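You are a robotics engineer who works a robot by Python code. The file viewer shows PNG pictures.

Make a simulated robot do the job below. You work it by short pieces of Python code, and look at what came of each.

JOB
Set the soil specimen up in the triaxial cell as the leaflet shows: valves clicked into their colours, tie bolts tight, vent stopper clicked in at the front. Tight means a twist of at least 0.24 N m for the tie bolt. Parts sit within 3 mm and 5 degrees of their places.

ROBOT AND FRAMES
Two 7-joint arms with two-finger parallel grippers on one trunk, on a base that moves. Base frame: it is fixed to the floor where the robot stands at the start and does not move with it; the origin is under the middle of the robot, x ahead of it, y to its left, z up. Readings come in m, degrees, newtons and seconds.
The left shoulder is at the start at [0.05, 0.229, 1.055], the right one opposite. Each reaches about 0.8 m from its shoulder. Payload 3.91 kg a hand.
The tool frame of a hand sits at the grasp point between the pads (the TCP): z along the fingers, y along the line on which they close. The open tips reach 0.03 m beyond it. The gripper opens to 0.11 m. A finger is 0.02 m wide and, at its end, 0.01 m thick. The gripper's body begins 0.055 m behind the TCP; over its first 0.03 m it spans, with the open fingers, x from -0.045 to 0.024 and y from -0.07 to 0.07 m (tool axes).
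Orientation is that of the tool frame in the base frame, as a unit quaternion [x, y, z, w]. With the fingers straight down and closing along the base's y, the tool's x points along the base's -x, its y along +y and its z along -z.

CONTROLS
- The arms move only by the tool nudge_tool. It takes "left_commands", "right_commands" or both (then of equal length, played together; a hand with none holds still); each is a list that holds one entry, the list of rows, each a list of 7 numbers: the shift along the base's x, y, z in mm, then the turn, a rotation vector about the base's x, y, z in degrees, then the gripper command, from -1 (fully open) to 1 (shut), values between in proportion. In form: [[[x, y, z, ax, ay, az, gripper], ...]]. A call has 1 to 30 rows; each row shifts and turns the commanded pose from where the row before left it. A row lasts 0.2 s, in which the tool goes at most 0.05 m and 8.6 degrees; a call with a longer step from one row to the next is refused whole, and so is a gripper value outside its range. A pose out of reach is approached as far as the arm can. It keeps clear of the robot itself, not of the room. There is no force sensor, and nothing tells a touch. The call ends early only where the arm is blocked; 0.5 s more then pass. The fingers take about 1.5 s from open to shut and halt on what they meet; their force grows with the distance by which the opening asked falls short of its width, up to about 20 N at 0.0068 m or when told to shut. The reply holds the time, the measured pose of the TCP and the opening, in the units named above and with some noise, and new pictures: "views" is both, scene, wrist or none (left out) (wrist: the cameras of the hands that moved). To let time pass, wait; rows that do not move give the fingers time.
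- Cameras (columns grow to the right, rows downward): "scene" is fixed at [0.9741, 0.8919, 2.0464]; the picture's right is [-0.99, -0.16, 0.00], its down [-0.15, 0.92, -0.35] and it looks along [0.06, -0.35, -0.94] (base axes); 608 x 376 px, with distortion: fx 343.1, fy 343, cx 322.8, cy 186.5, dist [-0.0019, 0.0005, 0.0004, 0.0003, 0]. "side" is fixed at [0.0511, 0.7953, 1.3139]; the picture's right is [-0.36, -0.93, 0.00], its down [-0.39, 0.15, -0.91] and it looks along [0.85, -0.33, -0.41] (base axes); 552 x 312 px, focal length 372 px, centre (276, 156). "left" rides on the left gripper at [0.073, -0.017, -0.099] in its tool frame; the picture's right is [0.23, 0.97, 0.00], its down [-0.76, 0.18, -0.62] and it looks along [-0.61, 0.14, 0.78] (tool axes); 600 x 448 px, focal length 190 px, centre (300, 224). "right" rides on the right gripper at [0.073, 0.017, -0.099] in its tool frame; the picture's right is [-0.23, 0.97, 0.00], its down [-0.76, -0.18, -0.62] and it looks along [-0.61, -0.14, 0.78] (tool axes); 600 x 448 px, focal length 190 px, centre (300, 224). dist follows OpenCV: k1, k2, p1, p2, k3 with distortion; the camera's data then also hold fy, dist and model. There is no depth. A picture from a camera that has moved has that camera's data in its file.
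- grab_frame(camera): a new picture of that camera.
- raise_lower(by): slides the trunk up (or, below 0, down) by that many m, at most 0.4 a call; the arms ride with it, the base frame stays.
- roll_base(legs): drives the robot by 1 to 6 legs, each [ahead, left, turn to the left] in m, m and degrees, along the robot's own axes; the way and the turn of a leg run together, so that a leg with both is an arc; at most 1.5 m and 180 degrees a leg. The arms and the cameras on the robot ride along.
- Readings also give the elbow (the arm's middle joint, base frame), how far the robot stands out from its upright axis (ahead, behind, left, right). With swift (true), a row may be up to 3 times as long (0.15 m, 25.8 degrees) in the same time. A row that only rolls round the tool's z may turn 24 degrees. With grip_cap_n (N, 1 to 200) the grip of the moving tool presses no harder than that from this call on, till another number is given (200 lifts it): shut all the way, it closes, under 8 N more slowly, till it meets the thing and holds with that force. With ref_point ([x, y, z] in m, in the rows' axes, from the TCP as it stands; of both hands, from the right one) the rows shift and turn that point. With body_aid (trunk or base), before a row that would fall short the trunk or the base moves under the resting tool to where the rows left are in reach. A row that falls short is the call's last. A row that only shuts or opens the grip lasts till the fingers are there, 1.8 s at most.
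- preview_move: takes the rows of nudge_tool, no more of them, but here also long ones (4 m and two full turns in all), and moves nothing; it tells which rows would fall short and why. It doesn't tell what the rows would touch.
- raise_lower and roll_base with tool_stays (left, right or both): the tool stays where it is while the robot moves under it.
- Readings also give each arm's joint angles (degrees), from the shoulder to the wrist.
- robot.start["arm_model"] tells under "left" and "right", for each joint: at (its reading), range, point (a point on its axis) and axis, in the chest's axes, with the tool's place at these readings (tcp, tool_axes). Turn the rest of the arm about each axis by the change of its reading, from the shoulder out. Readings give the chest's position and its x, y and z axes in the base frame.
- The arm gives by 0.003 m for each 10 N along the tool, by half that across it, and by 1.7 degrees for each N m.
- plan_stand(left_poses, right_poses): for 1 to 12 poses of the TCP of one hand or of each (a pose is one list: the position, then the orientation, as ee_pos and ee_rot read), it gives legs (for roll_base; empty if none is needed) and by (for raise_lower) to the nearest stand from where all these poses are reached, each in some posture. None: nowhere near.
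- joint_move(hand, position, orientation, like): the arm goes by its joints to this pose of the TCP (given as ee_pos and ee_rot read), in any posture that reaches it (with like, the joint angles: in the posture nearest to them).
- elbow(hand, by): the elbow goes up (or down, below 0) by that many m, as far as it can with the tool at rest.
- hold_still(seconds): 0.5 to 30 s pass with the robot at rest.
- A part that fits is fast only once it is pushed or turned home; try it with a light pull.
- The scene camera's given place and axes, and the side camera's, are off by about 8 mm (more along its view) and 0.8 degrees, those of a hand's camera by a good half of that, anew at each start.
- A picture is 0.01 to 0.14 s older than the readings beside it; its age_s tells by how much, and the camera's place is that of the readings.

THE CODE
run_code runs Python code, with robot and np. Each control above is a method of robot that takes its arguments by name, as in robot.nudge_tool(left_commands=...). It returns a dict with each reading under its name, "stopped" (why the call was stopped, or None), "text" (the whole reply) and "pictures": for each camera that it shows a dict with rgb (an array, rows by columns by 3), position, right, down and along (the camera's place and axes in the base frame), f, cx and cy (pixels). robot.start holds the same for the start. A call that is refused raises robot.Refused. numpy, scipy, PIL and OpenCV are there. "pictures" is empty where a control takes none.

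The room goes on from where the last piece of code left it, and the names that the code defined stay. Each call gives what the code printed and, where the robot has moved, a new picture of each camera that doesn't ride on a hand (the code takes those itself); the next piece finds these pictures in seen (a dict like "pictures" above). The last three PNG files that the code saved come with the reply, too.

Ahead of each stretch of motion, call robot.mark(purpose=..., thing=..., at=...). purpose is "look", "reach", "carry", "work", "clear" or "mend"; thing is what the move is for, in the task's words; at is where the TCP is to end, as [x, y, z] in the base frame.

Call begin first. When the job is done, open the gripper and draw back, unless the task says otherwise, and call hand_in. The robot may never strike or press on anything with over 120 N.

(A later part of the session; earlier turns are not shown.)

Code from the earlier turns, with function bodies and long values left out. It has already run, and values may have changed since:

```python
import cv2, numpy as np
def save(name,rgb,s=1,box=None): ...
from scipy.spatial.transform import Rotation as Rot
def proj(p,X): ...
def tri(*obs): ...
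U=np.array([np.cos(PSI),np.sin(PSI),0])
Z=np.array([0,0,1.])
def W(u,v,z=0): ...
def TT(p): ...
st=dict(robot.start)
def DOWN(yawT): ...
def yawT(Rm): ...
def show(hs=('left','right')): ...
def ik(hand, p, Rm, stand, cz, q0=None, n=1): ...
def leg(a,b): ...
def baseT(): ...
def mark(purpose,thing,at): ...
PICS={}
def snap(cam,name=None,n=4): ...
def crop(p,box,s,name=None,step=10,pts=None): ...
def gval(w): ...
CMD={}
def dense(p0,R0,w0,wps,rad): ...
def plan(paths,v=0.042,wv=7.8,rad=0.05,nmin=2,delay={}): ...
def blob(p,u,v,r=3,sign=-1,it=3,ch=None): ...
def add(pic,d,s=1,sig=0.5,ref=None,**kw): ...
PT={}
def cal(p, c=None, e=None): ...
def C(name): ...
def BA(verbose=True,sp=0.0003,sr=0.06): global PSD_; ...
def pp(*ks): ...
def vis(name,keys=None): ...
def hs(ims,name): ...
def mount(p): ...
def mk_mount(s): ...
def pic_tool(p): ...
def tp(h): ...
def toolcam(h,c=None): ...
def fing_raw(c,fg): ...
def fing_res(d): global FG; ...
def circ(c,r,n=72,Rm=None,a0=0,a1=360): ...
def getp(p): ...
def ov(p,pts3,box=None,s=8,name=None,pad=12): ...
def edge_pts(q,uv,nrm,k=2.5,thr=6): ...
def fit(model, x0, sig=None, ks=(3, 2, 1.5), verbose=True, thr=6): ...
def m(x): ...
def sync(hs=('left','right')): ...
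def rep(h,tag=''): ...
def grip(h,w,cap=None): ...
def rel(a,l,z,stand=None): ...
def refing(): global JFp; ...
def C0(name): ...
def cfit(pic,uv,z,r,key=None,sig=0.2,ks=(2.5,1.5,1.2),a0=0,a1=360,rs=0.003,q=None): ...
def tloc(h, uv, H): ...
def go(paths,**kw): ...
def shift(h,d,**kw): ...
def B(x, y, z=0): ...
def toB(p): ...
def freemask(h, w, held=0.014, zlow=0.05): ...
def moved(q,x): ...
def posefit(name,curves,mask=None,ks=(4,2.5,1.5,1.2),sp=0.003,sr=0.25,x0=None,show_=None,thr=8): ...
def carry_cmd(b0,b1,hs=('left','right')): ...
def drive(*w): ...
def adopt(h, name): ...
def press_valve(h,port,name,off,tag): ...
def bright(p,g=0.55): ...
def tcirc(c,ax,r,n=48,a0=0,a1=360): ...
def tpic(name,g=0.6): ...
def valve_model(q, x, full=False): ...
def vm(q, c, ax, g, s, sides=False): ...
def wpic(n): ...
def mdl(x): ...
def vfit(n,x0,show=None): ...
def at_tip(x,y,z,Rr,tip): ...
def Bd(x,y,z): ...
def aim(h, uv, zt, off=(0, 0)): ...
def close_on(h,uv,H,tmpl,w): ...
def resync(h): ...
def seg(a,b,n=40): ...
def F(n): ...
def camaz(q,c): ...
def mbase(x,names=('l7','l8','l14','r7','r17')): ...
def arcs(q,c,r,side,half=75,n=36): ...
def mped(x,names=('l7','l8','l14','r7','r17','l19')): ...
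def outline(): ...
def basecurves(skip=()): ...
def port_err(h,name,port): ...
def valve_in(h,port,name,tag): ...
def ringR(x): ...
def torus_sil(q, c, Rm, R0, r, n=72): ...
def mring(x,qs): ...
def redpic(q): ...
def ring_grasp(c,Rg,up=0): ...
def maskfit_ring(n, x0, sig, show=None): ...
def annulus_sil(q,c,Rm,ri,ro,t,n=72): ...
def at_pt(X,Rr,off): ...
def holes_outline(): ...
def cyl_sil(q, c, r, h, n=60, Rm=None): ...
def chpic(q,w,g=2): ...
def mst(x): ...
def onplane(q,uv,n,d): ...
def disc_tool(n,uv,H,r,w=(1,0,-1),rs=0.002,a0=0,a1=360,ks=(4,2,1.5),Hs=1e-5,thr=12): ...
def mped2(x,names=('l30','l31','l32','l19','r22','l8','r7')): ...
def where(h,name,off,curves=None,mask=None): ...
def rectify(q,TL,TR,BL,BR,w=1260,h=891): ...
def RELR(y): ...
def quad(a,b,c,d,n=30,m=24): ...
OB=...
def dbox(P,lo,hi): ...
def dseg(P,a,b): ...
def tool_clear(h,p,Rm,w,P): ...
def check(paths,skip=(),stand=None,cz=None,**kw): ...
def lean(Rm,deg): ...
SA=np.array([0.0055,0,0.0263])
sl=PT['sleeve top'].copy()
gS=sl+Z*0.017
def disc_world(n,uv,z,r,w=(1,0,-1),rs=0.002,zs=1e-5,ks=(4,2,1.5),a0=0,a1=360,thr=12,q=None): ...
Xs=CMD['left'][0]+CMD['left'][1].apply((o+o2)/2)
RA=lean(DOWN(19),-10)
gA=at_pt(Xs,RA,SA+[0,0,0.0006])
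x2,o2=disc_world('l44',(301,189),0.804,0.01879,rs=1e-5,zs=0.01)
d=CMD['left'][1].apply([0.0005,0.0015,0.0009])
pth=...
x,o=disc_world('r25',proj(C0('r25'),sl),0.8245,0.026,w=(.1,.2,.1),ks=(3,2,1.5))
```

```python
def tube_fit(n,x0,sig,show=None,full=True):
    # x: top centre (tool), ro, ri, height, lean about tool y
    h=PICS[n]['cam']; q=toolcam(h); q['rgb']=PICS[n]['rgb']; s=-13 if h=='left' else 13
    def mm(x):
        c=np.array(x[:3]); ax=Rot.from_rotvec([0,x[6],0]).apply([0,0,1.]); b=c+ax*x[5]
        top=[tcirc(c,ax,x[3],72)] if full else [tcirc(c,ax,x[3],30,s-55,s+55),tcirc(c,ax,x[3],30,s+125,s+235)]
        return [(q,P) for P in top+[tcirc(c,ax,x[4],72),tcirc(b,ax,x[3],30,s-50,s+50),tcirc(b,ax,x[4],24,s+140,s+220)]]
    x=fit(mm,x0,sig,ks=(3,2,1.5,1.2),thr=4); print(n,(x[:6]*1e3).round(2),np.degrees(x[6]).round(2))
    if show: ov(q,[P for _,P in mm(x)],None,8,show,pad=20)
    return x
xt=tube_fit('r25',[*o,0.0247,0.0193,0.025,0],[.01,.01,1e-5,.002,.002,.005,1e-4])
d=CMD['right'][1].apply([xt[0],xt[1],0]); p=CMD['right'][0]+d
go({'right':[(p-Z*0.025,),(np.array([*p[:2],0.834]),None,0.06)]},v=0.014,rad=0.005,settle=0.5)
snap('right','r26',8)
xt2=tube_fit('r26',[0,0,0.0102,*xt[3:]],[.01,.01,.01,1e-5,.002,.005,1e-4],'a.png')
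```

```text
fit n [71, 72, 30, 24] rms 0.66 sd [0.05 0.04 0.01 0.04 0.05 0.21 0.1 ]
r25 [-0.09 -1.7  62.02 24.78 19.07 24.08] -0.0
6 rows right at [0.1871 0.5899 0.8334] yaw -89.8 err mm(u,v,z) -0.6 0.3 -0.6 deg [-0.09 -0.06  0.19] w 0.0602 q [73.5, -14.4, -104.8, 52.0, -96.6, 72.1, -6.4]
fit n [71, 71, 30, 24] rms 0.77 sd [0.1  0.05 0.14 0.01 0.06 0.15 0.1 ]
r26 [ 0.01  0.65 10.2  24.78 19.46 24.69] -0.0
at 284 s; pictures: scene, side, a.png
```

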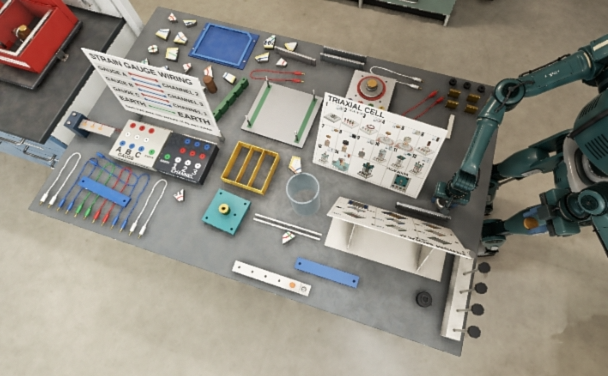

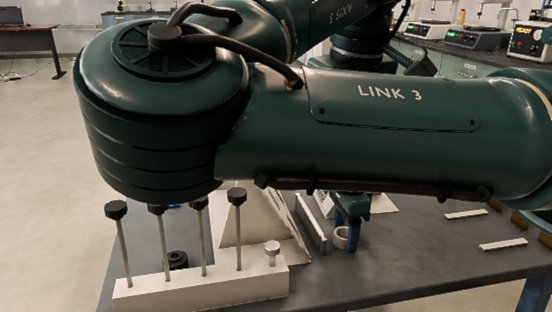

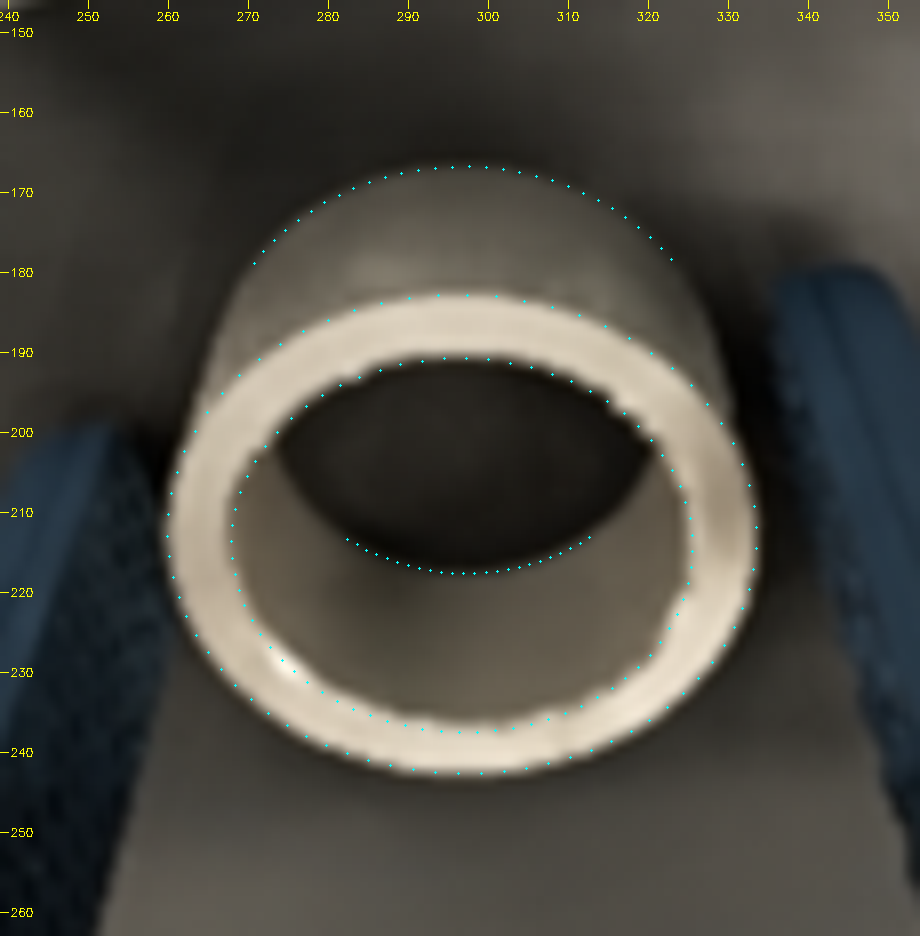

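```python
grip('right',0.0,cap=15)
snap('right','r27',6); xt3=tube_fit('r27',xt2,[.01,.01,.01,1e-5,.002,.005,1e-4],full=False)
assert 0.044<st['right_gripper_width']<0.052
mark('carry','sleeve ring',B(0,0,55))
p=CMD['right'][0]
go({'right':[(p+Z*0.10,),(W(0.14,0.42,1.02),),(rel(0.33,-0.24,1.13),)]},v=0.038,rad=0.04)
S2=(0.75,-0.20,90)
r=drive((-0.29,0.06,8),(0.08,-0.32,90),S2)
resync('left');resync('right')
snap('right','r28',6); xt4=tube_fit('r28',xt3,[.01,.01,.01,1e-5,.002,.005,1e-4],'a.png',full=False)
snap('left','l47',6); crop(bright(PICS['l47'],0.7),(265,155,340,225),8,'b.png');
```

```text
grip right at [0.1871 0.5899 0.8334] yaw -89.8 err mm(u,v,z) -0.6 0.3 -0.6 deg [-0.09 -0.04  0.19] w 0.0478 q [73.5, -14.4, -104.8, 52.0, -96.6, 72.1, -6.5]
fit n [30, 30, 72, 30, 24] rms 0.79 sd [0.1  0.05 0.16 0.01 0.06 0.14 0.1 ]
r27 [-0.21 -0.13 10.44 24.78 19.48 24.66] -0.0
16 rows right at [0.1626 0.207  1.13  ] yaw -89.8 err mm(u,v,z) 0.4 0.3 -0.0 deg [-0.02 -0.08  0.21] w 0.0478 q [108.1, 64.1, -85.6, 127.9, -70.8, 101.2, -10.0]
legs [[-0.1293, -0.2774, -6.4], [-0.048, -0.5765, 82.0], [0.12, -0.67, 0.0]]
t=302.5 base T [ 0.7401 -0.2362] hd 89.2 chest z 1.2054
left T [0.4735 0.0759 1.1307] yaw 93.8 zaxis(u,v) -1.2 9.9 w 0.0367 q [112.5, 75.8, -85.8, 138.2, -76.2, 99.8, -112.1] elb [ 0.2172 -0.0937  1.2435]
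right T [0.9858 0.0928 1.1285] yaw -14.7 zaxis(u,v) 0.2 0.1 w 0.0477 q [108.1, 64.1, -85.6, 127.9, -70.8, 101.2, -10.0] elb [ 1.2417 -0.0467  1.2538]
fit n [26, 30, 56, 24, 24] rms 0.71 sd [0.11 0.06 0.17 0.01 0.06 0.14 0.1 ]
r28 [-0.84 -0.42 11.39 24.78 20.4  25.34] -0.0
at 302 s; pictures: scene, side, a.png, b.png
```

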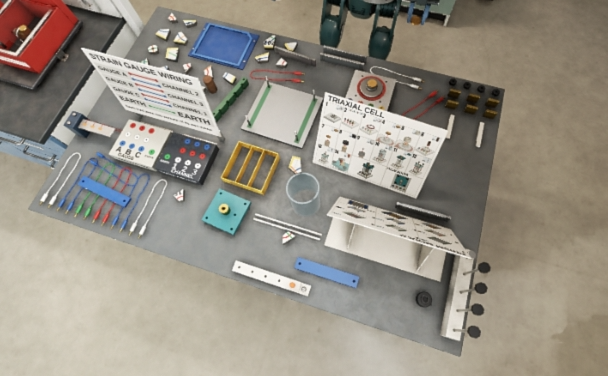

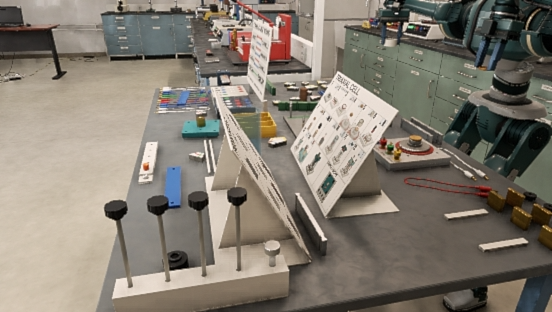

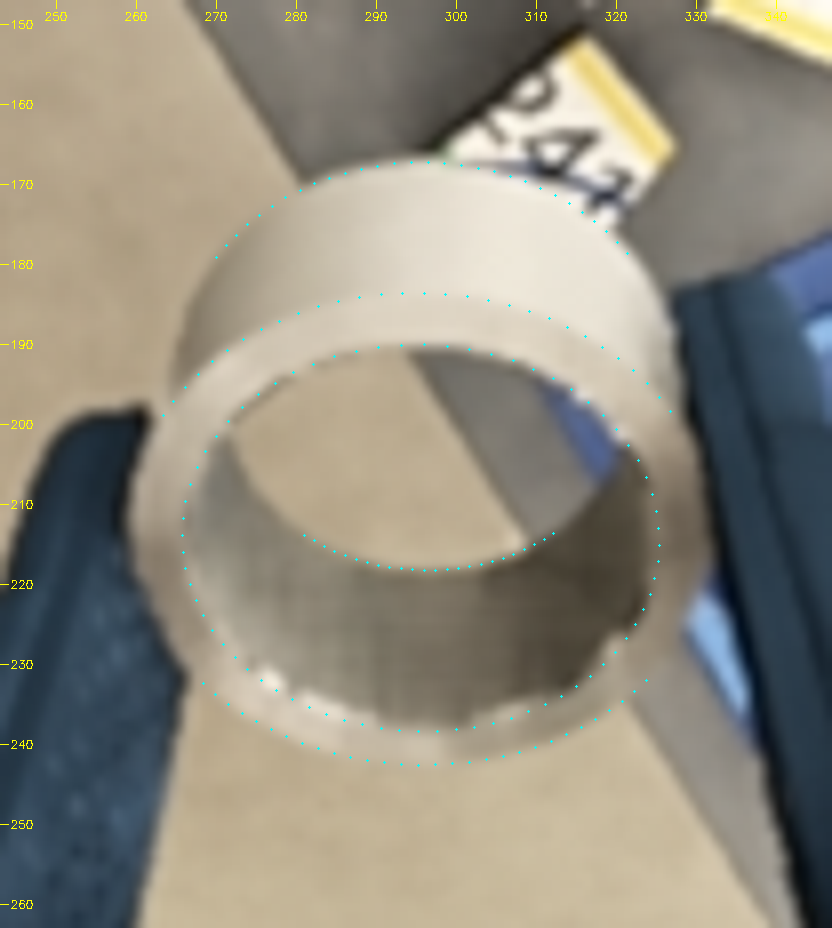

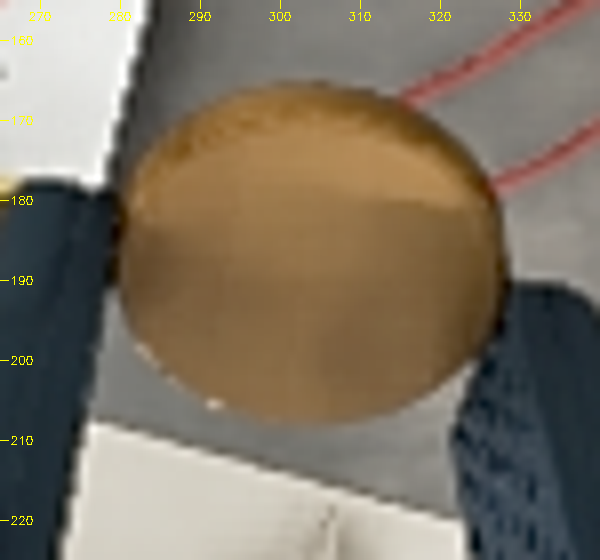

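```python
SL=np.array([-0.0004,-0.00025,0.0354])
Rs=DOWN(-15); fin=at_pt(B(0,0,20),Rs,SL)
mark('carry','sleeve ring',fin)
pth={'right':[(fin+Z*0.09+U*0.03,Rs),(fin+Z*0.06,),(fin+Z*0.027,)]}; check(pth)
go(pth,v=0.038,rad=0.03,settle=0.5)
MKR=freemask('right',0.048,0.027,0.038)
def ring_curve(): return [circ(B(0,0,3),0.06,90)]
X=where('right','r29',SL,mask=MKR)
ov(F('r29'),[circ(B(-0.45,0.5,37),0.0188)]+holes_outline(),(100,0,500,300),3.5,'a.png');
```

```text
right ik err 0 end q [  82.  -20. -103.   55.  -90.   78.   -0.] elbow [0.849 0.094 1.164] []
15 rows right at [0.5729 0.1901 0.9088] yaw -14.7 err mm(u,v,z) 1.1 0.1 -0.2 deg [0.03 0.01 0.29] w 0.0477 q [81.7, -19.8, -101.6, 55.2, -91.6, 78.4, 0.0]
r29 TCP in base frame [ 1.16 -2.1  82.09] tilt(u,v) 0.03 -0.05 yaw -14.76 | read [ 0.9  3.6 76.8] n 150 med px 0.11
  part at [ 1.51 -2.47 46.69] chest [0.0, 0.0, 1.0]
at 306 s; pictures: scene, side, a.png
```

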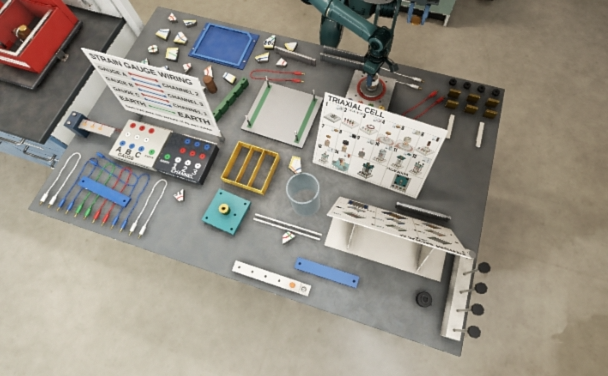

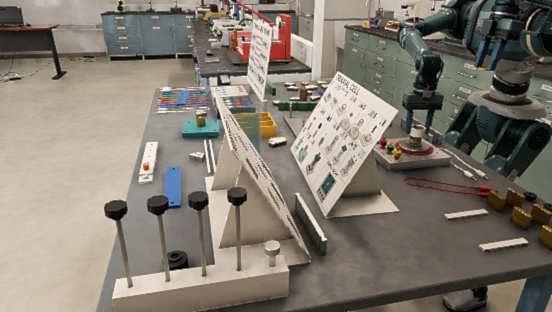

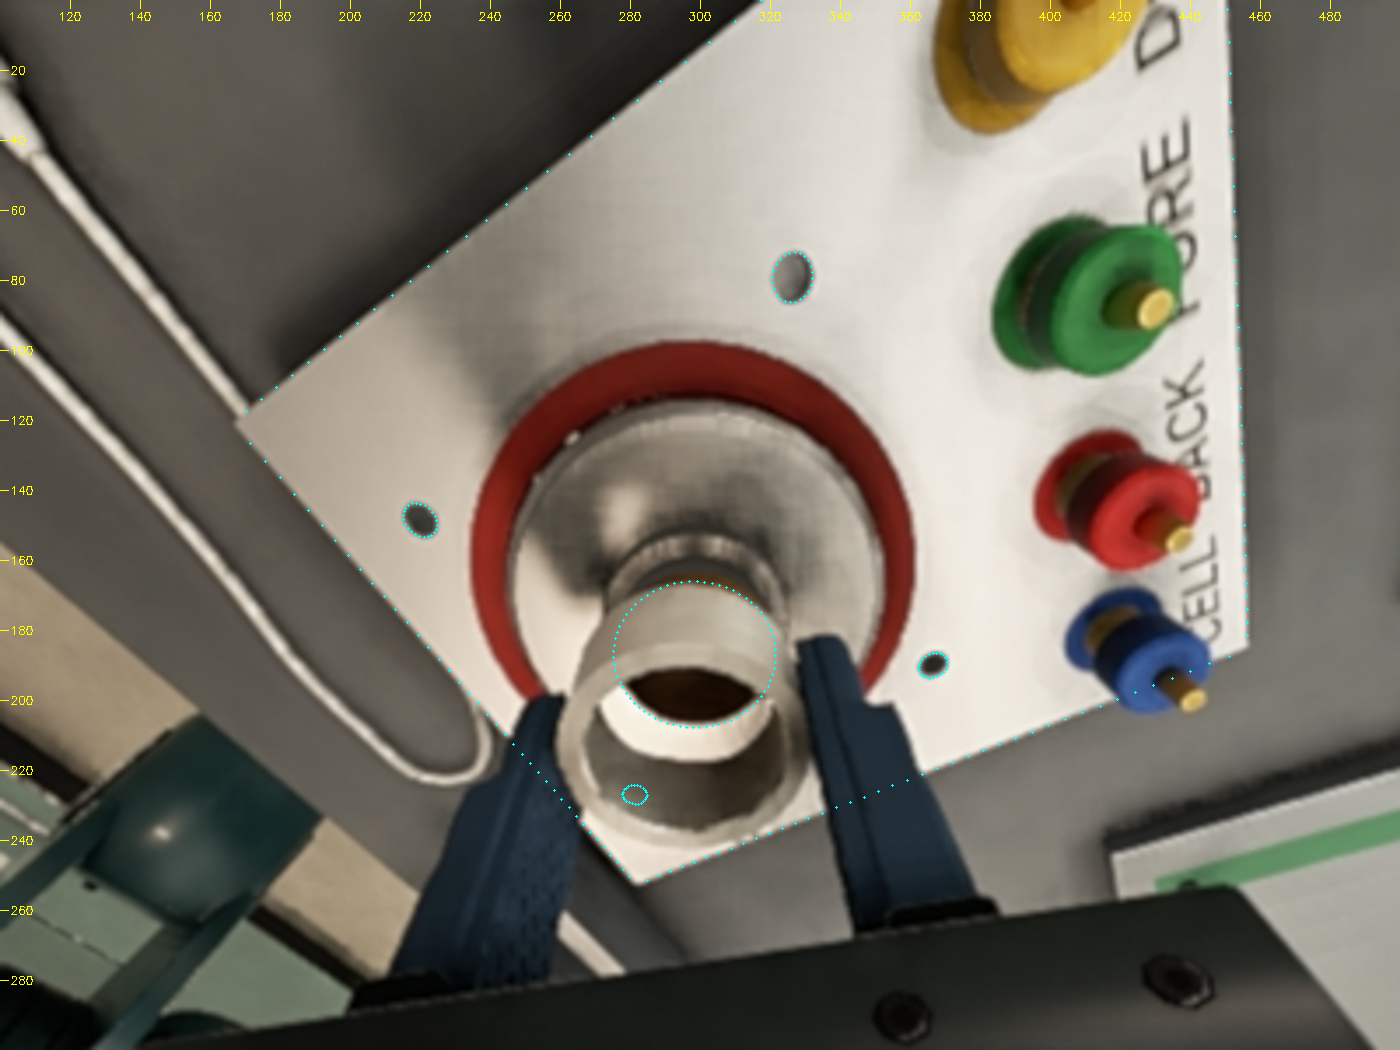

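```python
shift('right',Bd(-0.3-X[0],0.3-X[1],38.8-X[2]),v=0.004,settle=0.5,quiet=True)
X=where('right','r30',SL,mask=MKR)
p,Rm=PICS['r30']['ftcp']
hs([crop(bright(PICS['r30'],0.7),(255,150,340,250),8),ov(bright(F('r30'),0.7),[circ(B(-0.45,0.5,36.6),0.0188),circ(B(*X),0.020)],(255,150,340,250),8)],'a.png')
```

```text
r30 TCP in base frame [-0.36  0.21 74.42] tilt(u,v) 0.02 -0.02 yaw -14.77 | read [-1.4  5.9 69.5] n 144 med px 0.10
  part at [-0.02 -0.15 39.02] chest [0.0, 0.0, 1.0]
at 308 s; pictures: scene, side, a.png
```

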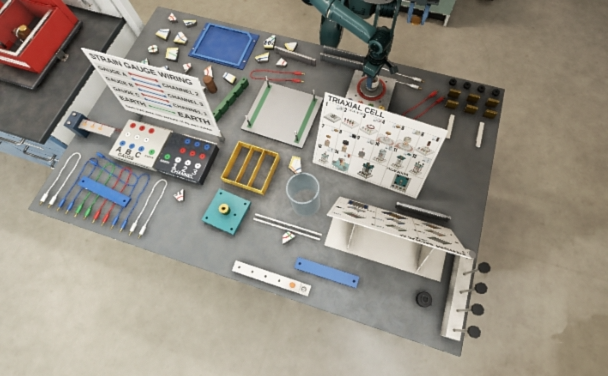

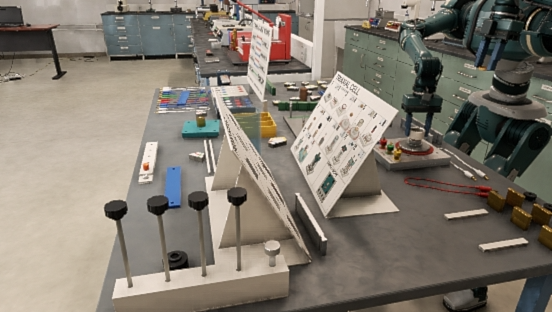

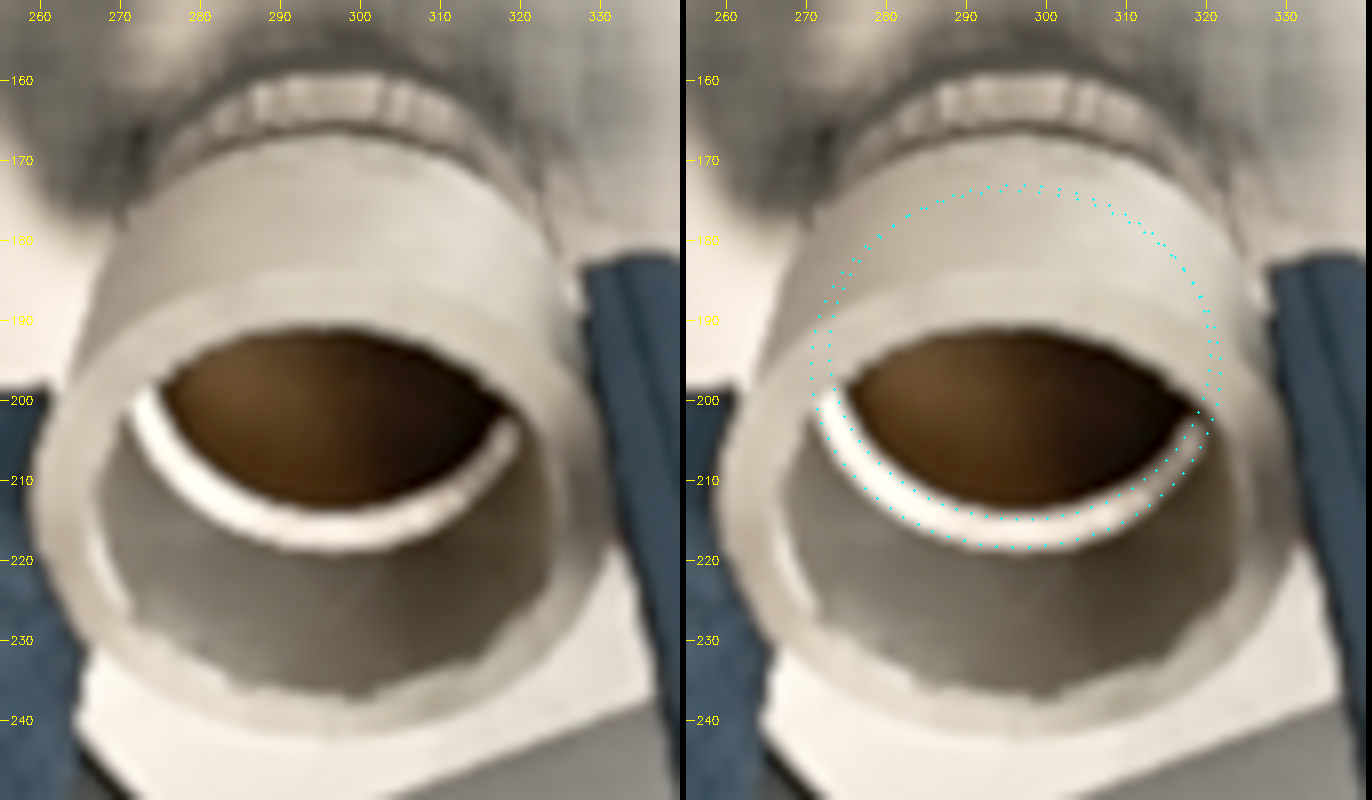

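```python
p=CMD['right'][0]+Bd(-0.4,0.45,0)
go({'right':[(p-Z*0.001,),(p-Z*0.0065,)]},v=0.002,rad=0.0003,quiet=True)
X=where('right','r31',SL,mask=MKR)
if X[2]<34.0:
    shift('right',Bd(-X[0]*0.7,-X[1]*0.7,19.0-X[2]),v=0.004,settle=0.5,quiet=True)
    X=where('right','r32',SL,mask=MKR)
hs([crop(bright(PICS[n],0.7),(255,150,340,250),8) for n in('r31','r32') if n in PICS],'a.png')
```

```text
r31 TCP in base frame [-1.4   1.02 66.69] tilt(u,v) 0.03 -0.00 yaw -14.79 | read [-2.   7.2 60.4] n 140 med px 0.11
  part at [-1.06  0.68 31.29] chest [0.0, 0.0, 1.0]
r32 TCP in base frame [ 0.11  0.9  55.66] tilt(u,v) -0.03 -0.12 yaw -14.78 | read [-0.8  6.1 50.6] n 141 med px 0.10
  part at [ 0.41  0.48 20.26] chest [-0.0001, -0.0001, 1.0]
at 311 s; pictures: scene, side, a.png
```

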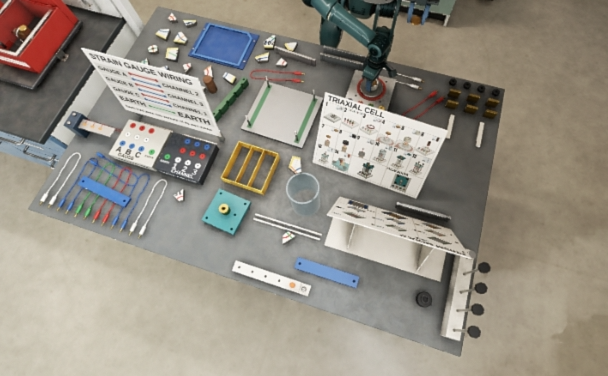

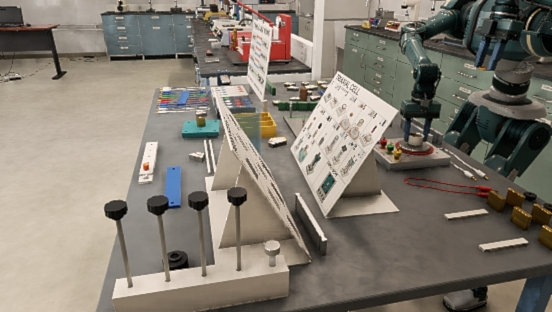

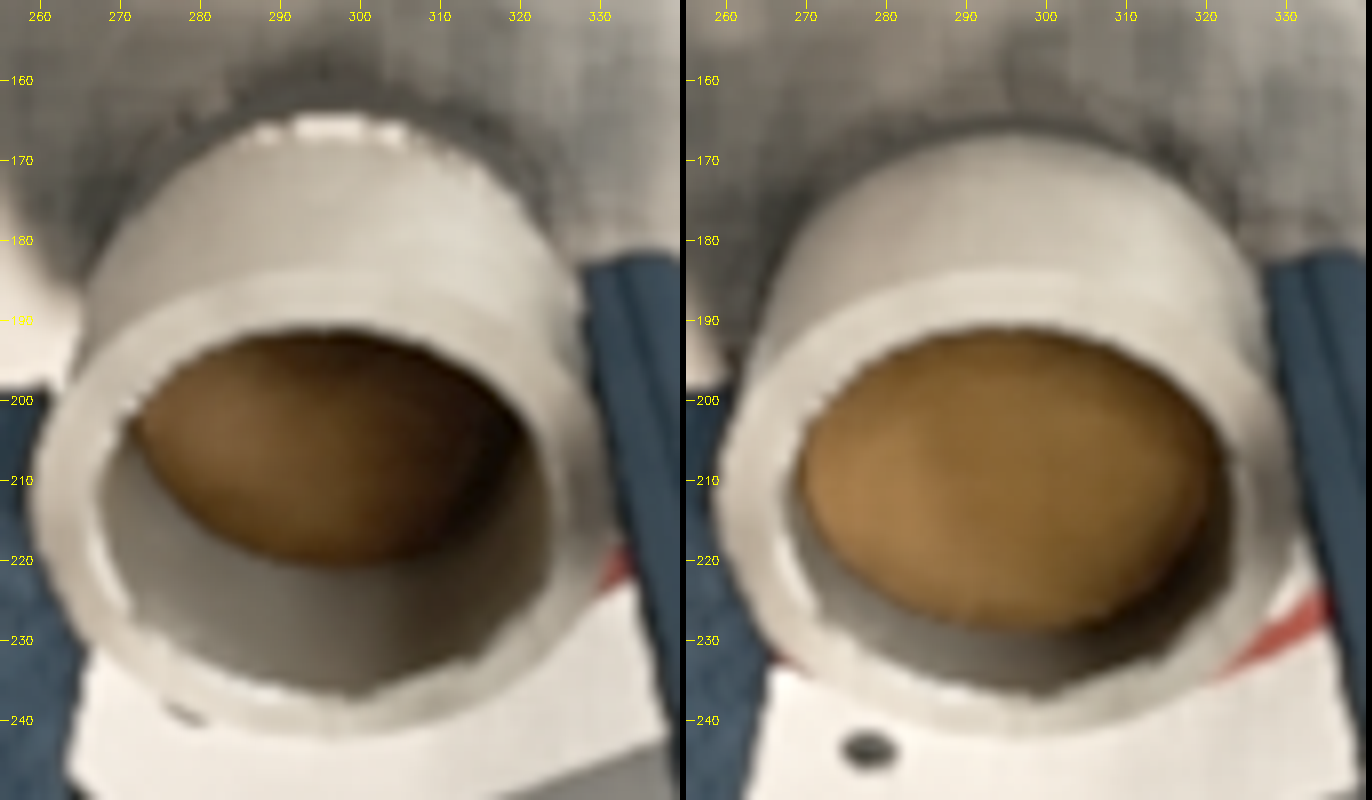

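```python
X,e=tri((C('S0'),624/3,239/3),(C('D0'),910/3,265/3)); print('specimen top',TT(X),e)
r28=C0('r28'); print(proj(r28,X)); crop(r28,tuple(int(v) for v in(*(proj(r28,X)-45),*(proj(r28,X)+45))),8,'a.png',pts=proj(r28,np.vstack([circ(X,0.019),circ([*X[:2],0.80],0.019)])))
PT['spec']=X
S3=(0.77,-0.19,100)
for Rr in(DOWN(-15),DOWN(-60)): print(ik('right',X+Z*0.0,Rr,S3,1.205),ik('right',B(0,0,115),Rr,S3,1.205))
mark('clear','sleeve ring',B(60,0,160))
grip('right',0.062)
go({'right':[(CMD['right'][0]+Z*0.06,),(B(100,0,180),)]},rad=0.04)
mark('reach','soil specimen',X)
r=drive(S3); resync('left');resync('right')
```

```text
specimen top [1.2192 0.3813 0.8767] [array([ 0. , -0.1]), array([-0.1,  0. ])]
[488.8125 170.5729]
(array([ 78.,  63., -99.,  58., -84.,  70., -70.]), np.float64(0.0), np.float64(0.0), array([1.222, 0.098, 1.168])) (array([  86.,   -9., -100.,   74.,  -91.,   80.,   18.]), np.float64(0.0), np.float64(0.0), array([0.868, 0.185, 1.183]))
(array([  78.,   63., -100.,   58.,  -83.,   70.,  -25.]), np.float64(0.0), np.float64(0.0), array([1.222, 0.099, 1.169])) (array([ 86.,  -9., -99.,  74., -91.,  80.,  63.]), np.float64(0.0), np.float64(0.0), array([0.868, 0.185, 1.182]))
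grip right at [0.5715 0.1931 0.8826] yaw -14.7 err mm(u,v,z) 1.2 0.3 0.3 deg [-0.05 -0.    0.27] w 0.0616 q [78.6, -21.2, -103.3, 51.0, -92.6, 76.3, -2.2]
6 rows right at [0.6712 0.1905 1.0055] yaw -14.7 err mm(u,v,z) -0.9 0.5 -1.1 deg [-0.14 -0.08  0.32] w 0.0616 q [92.8, 1.5, -95.2, 83.3, -86.6, 85.3, 5.5]
legs [[0.0438, -0.0335, 10.8]]
t=315.1 base T [ 0.7738 -0.1902] hd 99.7 chest z 1.2048
left T [0.4496 0.0661 1.1306] yaw 104.5 zaxis(u,v) -3.1 9.6 w 0.0367 q [112.6, 75.8, -85.7, 138.2, -76.1, 99.8, -112.1] elb [ 0.2314 -0.1469  1.2444]
right T [0.6234 0.2152 1.0052] yaw -4.1 zaxis(u,v) 0.1 -0.1 w 0.0616 q [92.8, 1.5, -95.2, 83.3, -86.6, 85.3, 5.5] elb [0.9193 0.2007 1.2193]
at 315 s; pictures: scene, side, a.png
```

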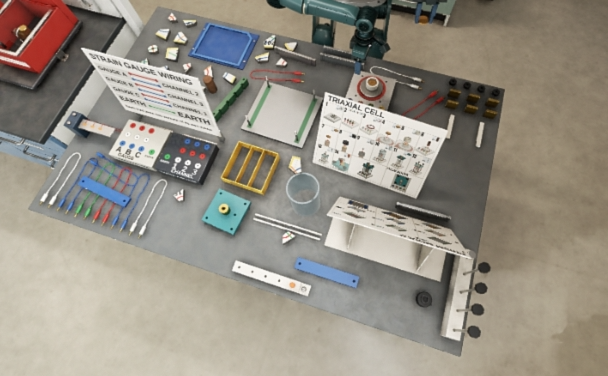

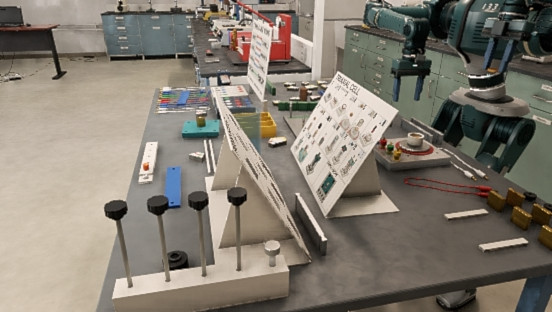

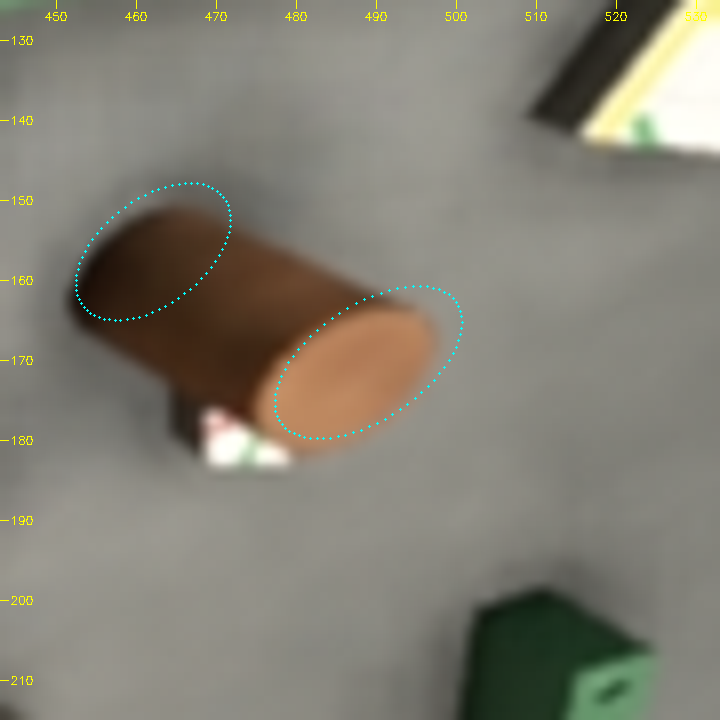

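```python
sp=W(1.222,0.379,0.876); gp=sp-Z*0.012
pth={'right':[(gp+Z*0.11-U*0.04,DOWN(-15),0.058),(gp+Z*0.065,)]}; check(pth)
mark('reach','soil specimen',gp)
go(pth,rad=0.04,settle=0.5)
snap('right','r33',6)
def cyl_fit(n,x0,sig,show=None,w=None,top=True,ks=(4,2.5,1.5,1.2)):
    # x: top centre (tool), r, length, lean about tool y
    h=PICS[n]['cam']; q=toolcam(h); q['rgb']=PICS[n]['rgb']; s=-13 if h=='left' else 13; q2=q if w is None else chpic(q,w)
    def mm(x):
        c=np.array(x[:3]); ax=Rot.from_rotvec([0,x[5],0]).apply([0,0,1.]); b=c+ax*x[4]
        t=[tcirc(c,ax,x[3],72)] if top is True else [tcirc(c,ax,x[3],30,s+a,s+b_) for a,b_ in top]
        return [(q2,P) for P in t+[tcirc(b,ax,x[3],36,s-65,s+65)]]
    x=fit(mm,x0,sig,ks=ks,thr=4); print(n,(x[:5]*1e3).round(2),np.degrees(x[5]).round(2))
    if show: ov(q,[P for _,P in mm(x)],None,8,show,pad=20)
    return x
p,Rm=pic_tool(PICS['r33']); o=Rm.inv().apply(sp-p)
xc=cyl_fit('r33',[*o,0.0188,0.076,0],[.01,.01,.001,.002,.002,1e-4],'a.png'); print(TT(p+Rm.apply(xc[:3])))
```

```text
right ik err 0 end q [  85.   66. -100.   63.  -85.   76.  -68.] elbow [1.237 0.087 1.189] []
17 rows right at [1.2239 0.3782 0.93  ] yaw -14.3 err mm(u,v,z) 1.9 -0.8 1.0 deg [-0.38  0.03  0.73] w 0.0588 q [82.7, 66.4, -96.8, 62.8, -86.3, 76.9, -69.6]
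fit n [67, 36] rms 0.66 sd [0.49 0.15 0.97 0.13 0.64 0.1 ]
r33 [-0.25  0.57 54.25 18.77 73.8 ] -0.0
[1.2242 0.3784 0.8757]
at 319 s; pictures: scene, side, a.png
```

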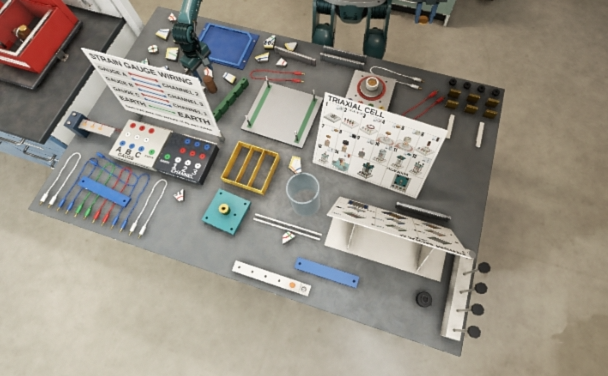

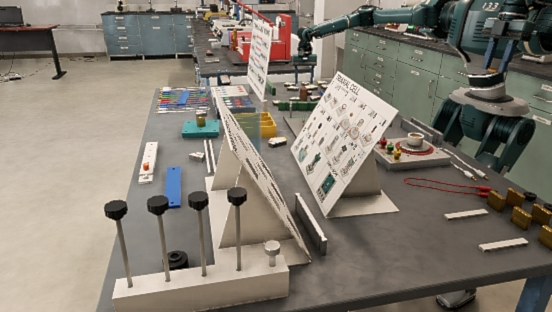

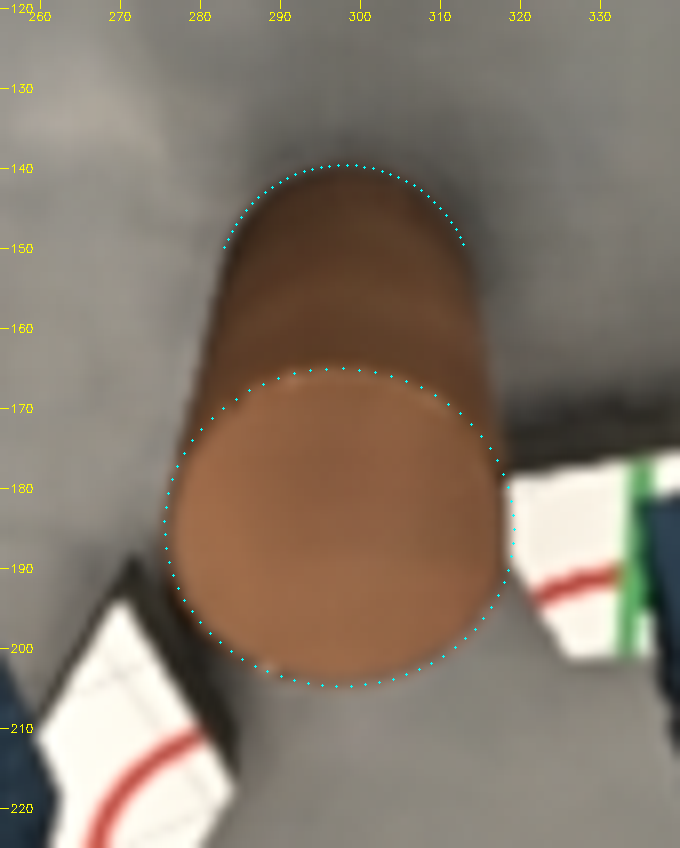

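```python
d=CMD['right'][1].apply([xc[0],xc[1],0]); p=CMD['right'][0]+d
go({'right':[(p-Z*0.03,),(p-Z*(xc[2]+0.008),None,0.05)]},v=0.018,rad=0.005,settle=0.5)
snap('right','r34',6); xc2=cyl_fit('r34',[0,0,-0.008,0.01877,0.075,0],[.01,.01,.01,1e-5,.002,1e-4])
if abs(xc2[1])>0.0008 or abs(xc2[0])>0.002: go({'right':[(CMD['right'][0]+CMD['right'][1].apply([xc2[0],xc2[1],0]),None,0.045)]},quiet=True)
grip('right',0.0,cap=7)
snap('right','r35',6); xc3=cyl_fit('r35',[0,0,-0.008,0.01877,0.075,0],[.01,.01,.01,1e-5,.002,1e-4],'a.png',top=((-60,60),(120,240)))
```

```text
5 rows right at [1.2249 0.3804 0.8652] yaw -14.1 err mm(u,v,z) 2.5 0.9 -1.6 deg [0.08 0.23 0.87] w 0.0501 q [79.1, 62.4, -103.8, 56.8, -80.8, 67.6, -72.7]
fit n [64, 36] rms 0.59 sd [0.17 0.06 0.18 0.01 0.38 0.1 ]
r34 [-0.57 -2.23 -7.42 18.77 74.82] -0.0
grip right at [1.226  0.3775 0.8668] yaw -14.3 err mm(u,v,z) 3.7 0.4 0.0 deg [0.06 0.15 0.67] w 0.0375 q [79.2, 63.1, -103.8, 57.9, -81.1, 67.5, -72.2]
fit n [16, 29, 35] rms 0.52 sd [0.21 0.07 0.23 0.01 0.46 0.1 ]
r35 [ 0.54 -0.03 -7.6  18.77 74.06] -0.0
at 323 s; pictures: scene, side, a.png
```

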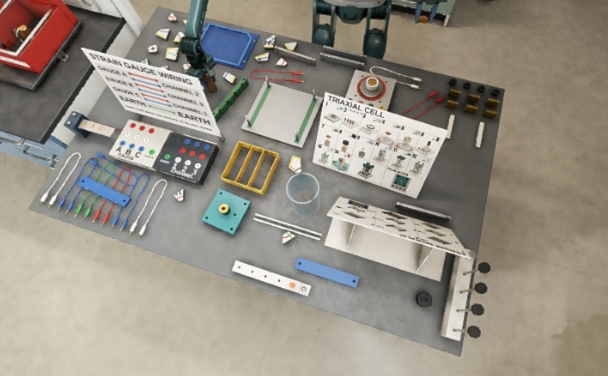

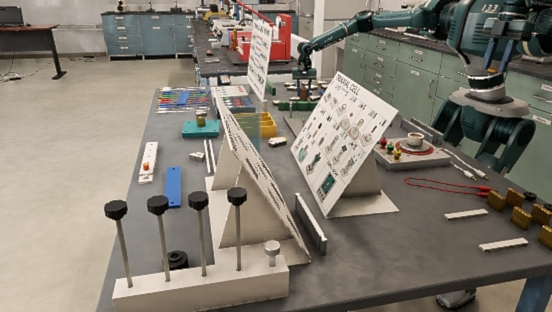

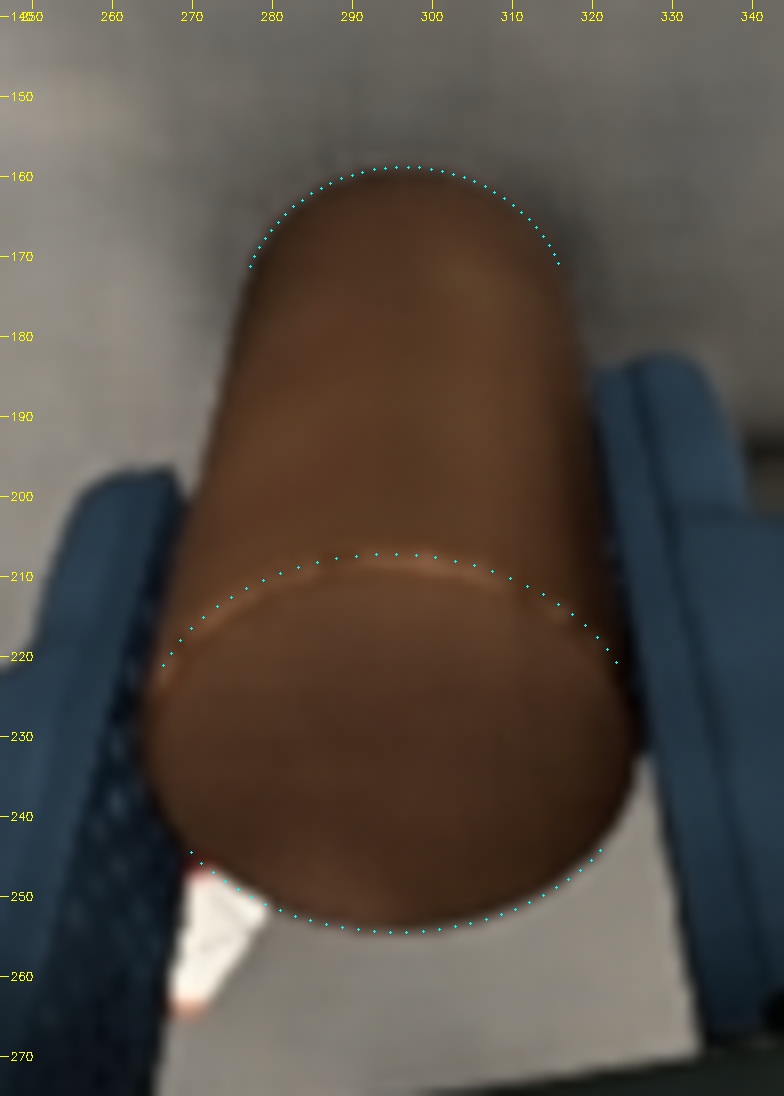

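```python
import inspect
show()
print(OB if not isinstance(OB,dict) else list(OB.keys()))
print({k:np.round(TT(v),4) if np.shape(v)==(3,) else None for k,v in PT.items()})
```

```text
t=323.4 base T [ 0.7739 -0.19  ] hd 99.7 chest z 1.2011
left T [0.4496 0.066  1.1306] yaw 104.5 zaxis(u,v) -3.1 9.6 w 0.0367 q [112.9, 75.6, -85.4, 137.8, -75.6, 100.3, -112.1] elb [ 0.2336 -0.1468  1.2408]
right T [1.2254 0.3784 0.8671] yaw -14.2 zaxis(u,v) -0.3 0.0 w 0.0375 q [79.2, 63.1, -103.8, 57.9, -81.1, 67.5, -72.2] elb [1.2258 0.0988 1.1687]
['leaf1', 'leaf2', 'fin1', 'fin2', 'bar', 'sign', 'knob1', 'knob2', 'knob3', 'knob4', 'ram']
{'stone1': array([0.1863, 0.3711, 0.8038]), 'stone2': array([0.1767, 0.4832, 0.8038]), 'sleeve top': array([0.1894, 0.5897, 0.8238]), 'knob1': array([0.0821, 0.8312, 1.0154]), 'knob2': array([0.0826, 0.8912, 1.0161]), 'knob3': array([0.0821, 0.9519, 1.0161]), 'knob4': array([0.0829, 1.012 , 1.0156]), 'ped': array([0.5753, 0.1925, 0.8565]), 'leafTL': array([0.6957, 0.4266, 1.0631]), 'leafTR': array([0.2765, 0.4496, 1.0629]), 'leafBR': array([0.2829, 0.5995, 0.804 ]), 'leafBL': array([0.7026, 0.5764, 0.8045]), 'boss': array([0.9408, 0.8687, 0.8585]), 'cap': array([0.1845, 0.9474, 0.8291]), 'ram': array([0.0843, 0.7731, 0.9001]), 'tableFL': array([1.6768, 1.0871, 0.8009]), 'green': array([0.6684, 1.0402, 0.8543]), 'blue': array([0.7184, 1.0403, 0.8542]), 'yellow': array([0.7685, 1.0406, 0.8543]), 'red': array([0.8183, 1.0408, 0.8543]), 'stripNE': array([0.8391, 1.0593, 0.814 ]), 'stripNW': array([0.5571, 1.0583, 0.8067]), 'stripSW': array([0.5571, 1.0211, 0.8073]), 'stripSE': array([0.8391, 1.0224, 0.814 ]), 'bW': array([0.4219, 0.9613, 0.8082]), 'bE': array([0.6202, 0.9624, 0.8083]), 'pNW': array([0.895 , 0.9239, 0.8243]), 'pNE': array([0.9985, 0.9135, 0.8243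]), 'pSW': array([0.8847, 0.8206, 0.8243]), 'pSE': array([0.9881, 0.8101, 0.8243]), 'pV': array([0.9039, 0.8707, 0.8243]), 'b2W': array([1.3369, 0.9461, 0.8066]), 'b2E': array([1.568 , 0.9437, 0.7675]), 'tNW': array([0.0256, 1.08  , 0.7891]), 'n1': array([0.0715, 0.0459, 0.8156]), 'n2': array([0.1311, 0.0456, 0.8149]), 'n3': array([0.1911, 0.0451, 0.814 ]), 'n4': array([0.2519, 0.0449, 0.812 ]), 'tSW': array([0.0334, 0.0079, 0.7991]), 'hy': array([0.7685, 1.0405, 0.8159]), 'hNE': array([0.6237, 0.243 , 0.8269]), 'hNW': array([0.5197, 0.2424, 0.8269]), 'hSW': array([0.5202, 0.1386, 0.8269]), 'cSW': array([0.4815, 0.1161, 0.8271]), 'cSE': array([0.6624, 0.1173, 0.8277]), 'hSE': array([0.6243, 0.139 , 0.8269]), 'Py': array([0.5054, 0.2906, 0.8269]), 'Pg': array([0.5492, 0.2907, 0.8269]), 'Pr': array([0.5933, 0.291 , 0.8269]), 'stoneA': array([0.2465, 0.448 , 0.8043]), 'stoneB': array([0.178 , 0.4833, 0.804 ]), 'l2BW': array([0.1397, 0.6809, 0.8023]), 'l2TW': array([0.1358, 0.8302, 1.0647]), 'l2TE': array([0.5731, 0.7085, 0.828 ]), 'spec': array([1.2192, 0.3813, 0.8767])}
at 323 s; pictures: none, as the robot has not moved
```

```python
for k in ['r30','r31','r32','r33','r34','r35']:
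    if k in PICS:
        p,Rm=pic_tool(PICS[k]); print(k,TT(p).round(3),round(yawT(Rm),1),np.round(PICS[k]['base'],3))
snap('scene','S6',3); snap('side','D9',3)
save('a.png',PICS['S6']['rgb'],2); save('b.png',PICS['D9']['rgb'],2)
snap('right','r36',3); save('c.png',PICS['r36']['rgb'],1.5)
```

```text
r30 [0.571 0.192 0.901] -14.7 [ 1.051 -0.473 80.9  ]
r31 [0.57  0.194 0.892] -14.7 [ 1.051 -0.473 80.9  ]
r32 [0.571 0.193 0.883] -14.7 [ 1.051 -0.473 80.9  ]
r33 [1.224 0.378 0.93 ] -14.3 [ 1.091 -0.432 91.4  ]
r34 [1.225 0.38  0.865] -14.1 [ 1.091 -0.432 91.4  ]
r35 [1.226 0.378 0.867] -14.3 [ 1.091 -0.432 91.4  ]
at 323 s; pictures: a.png, b.png, c.png
```

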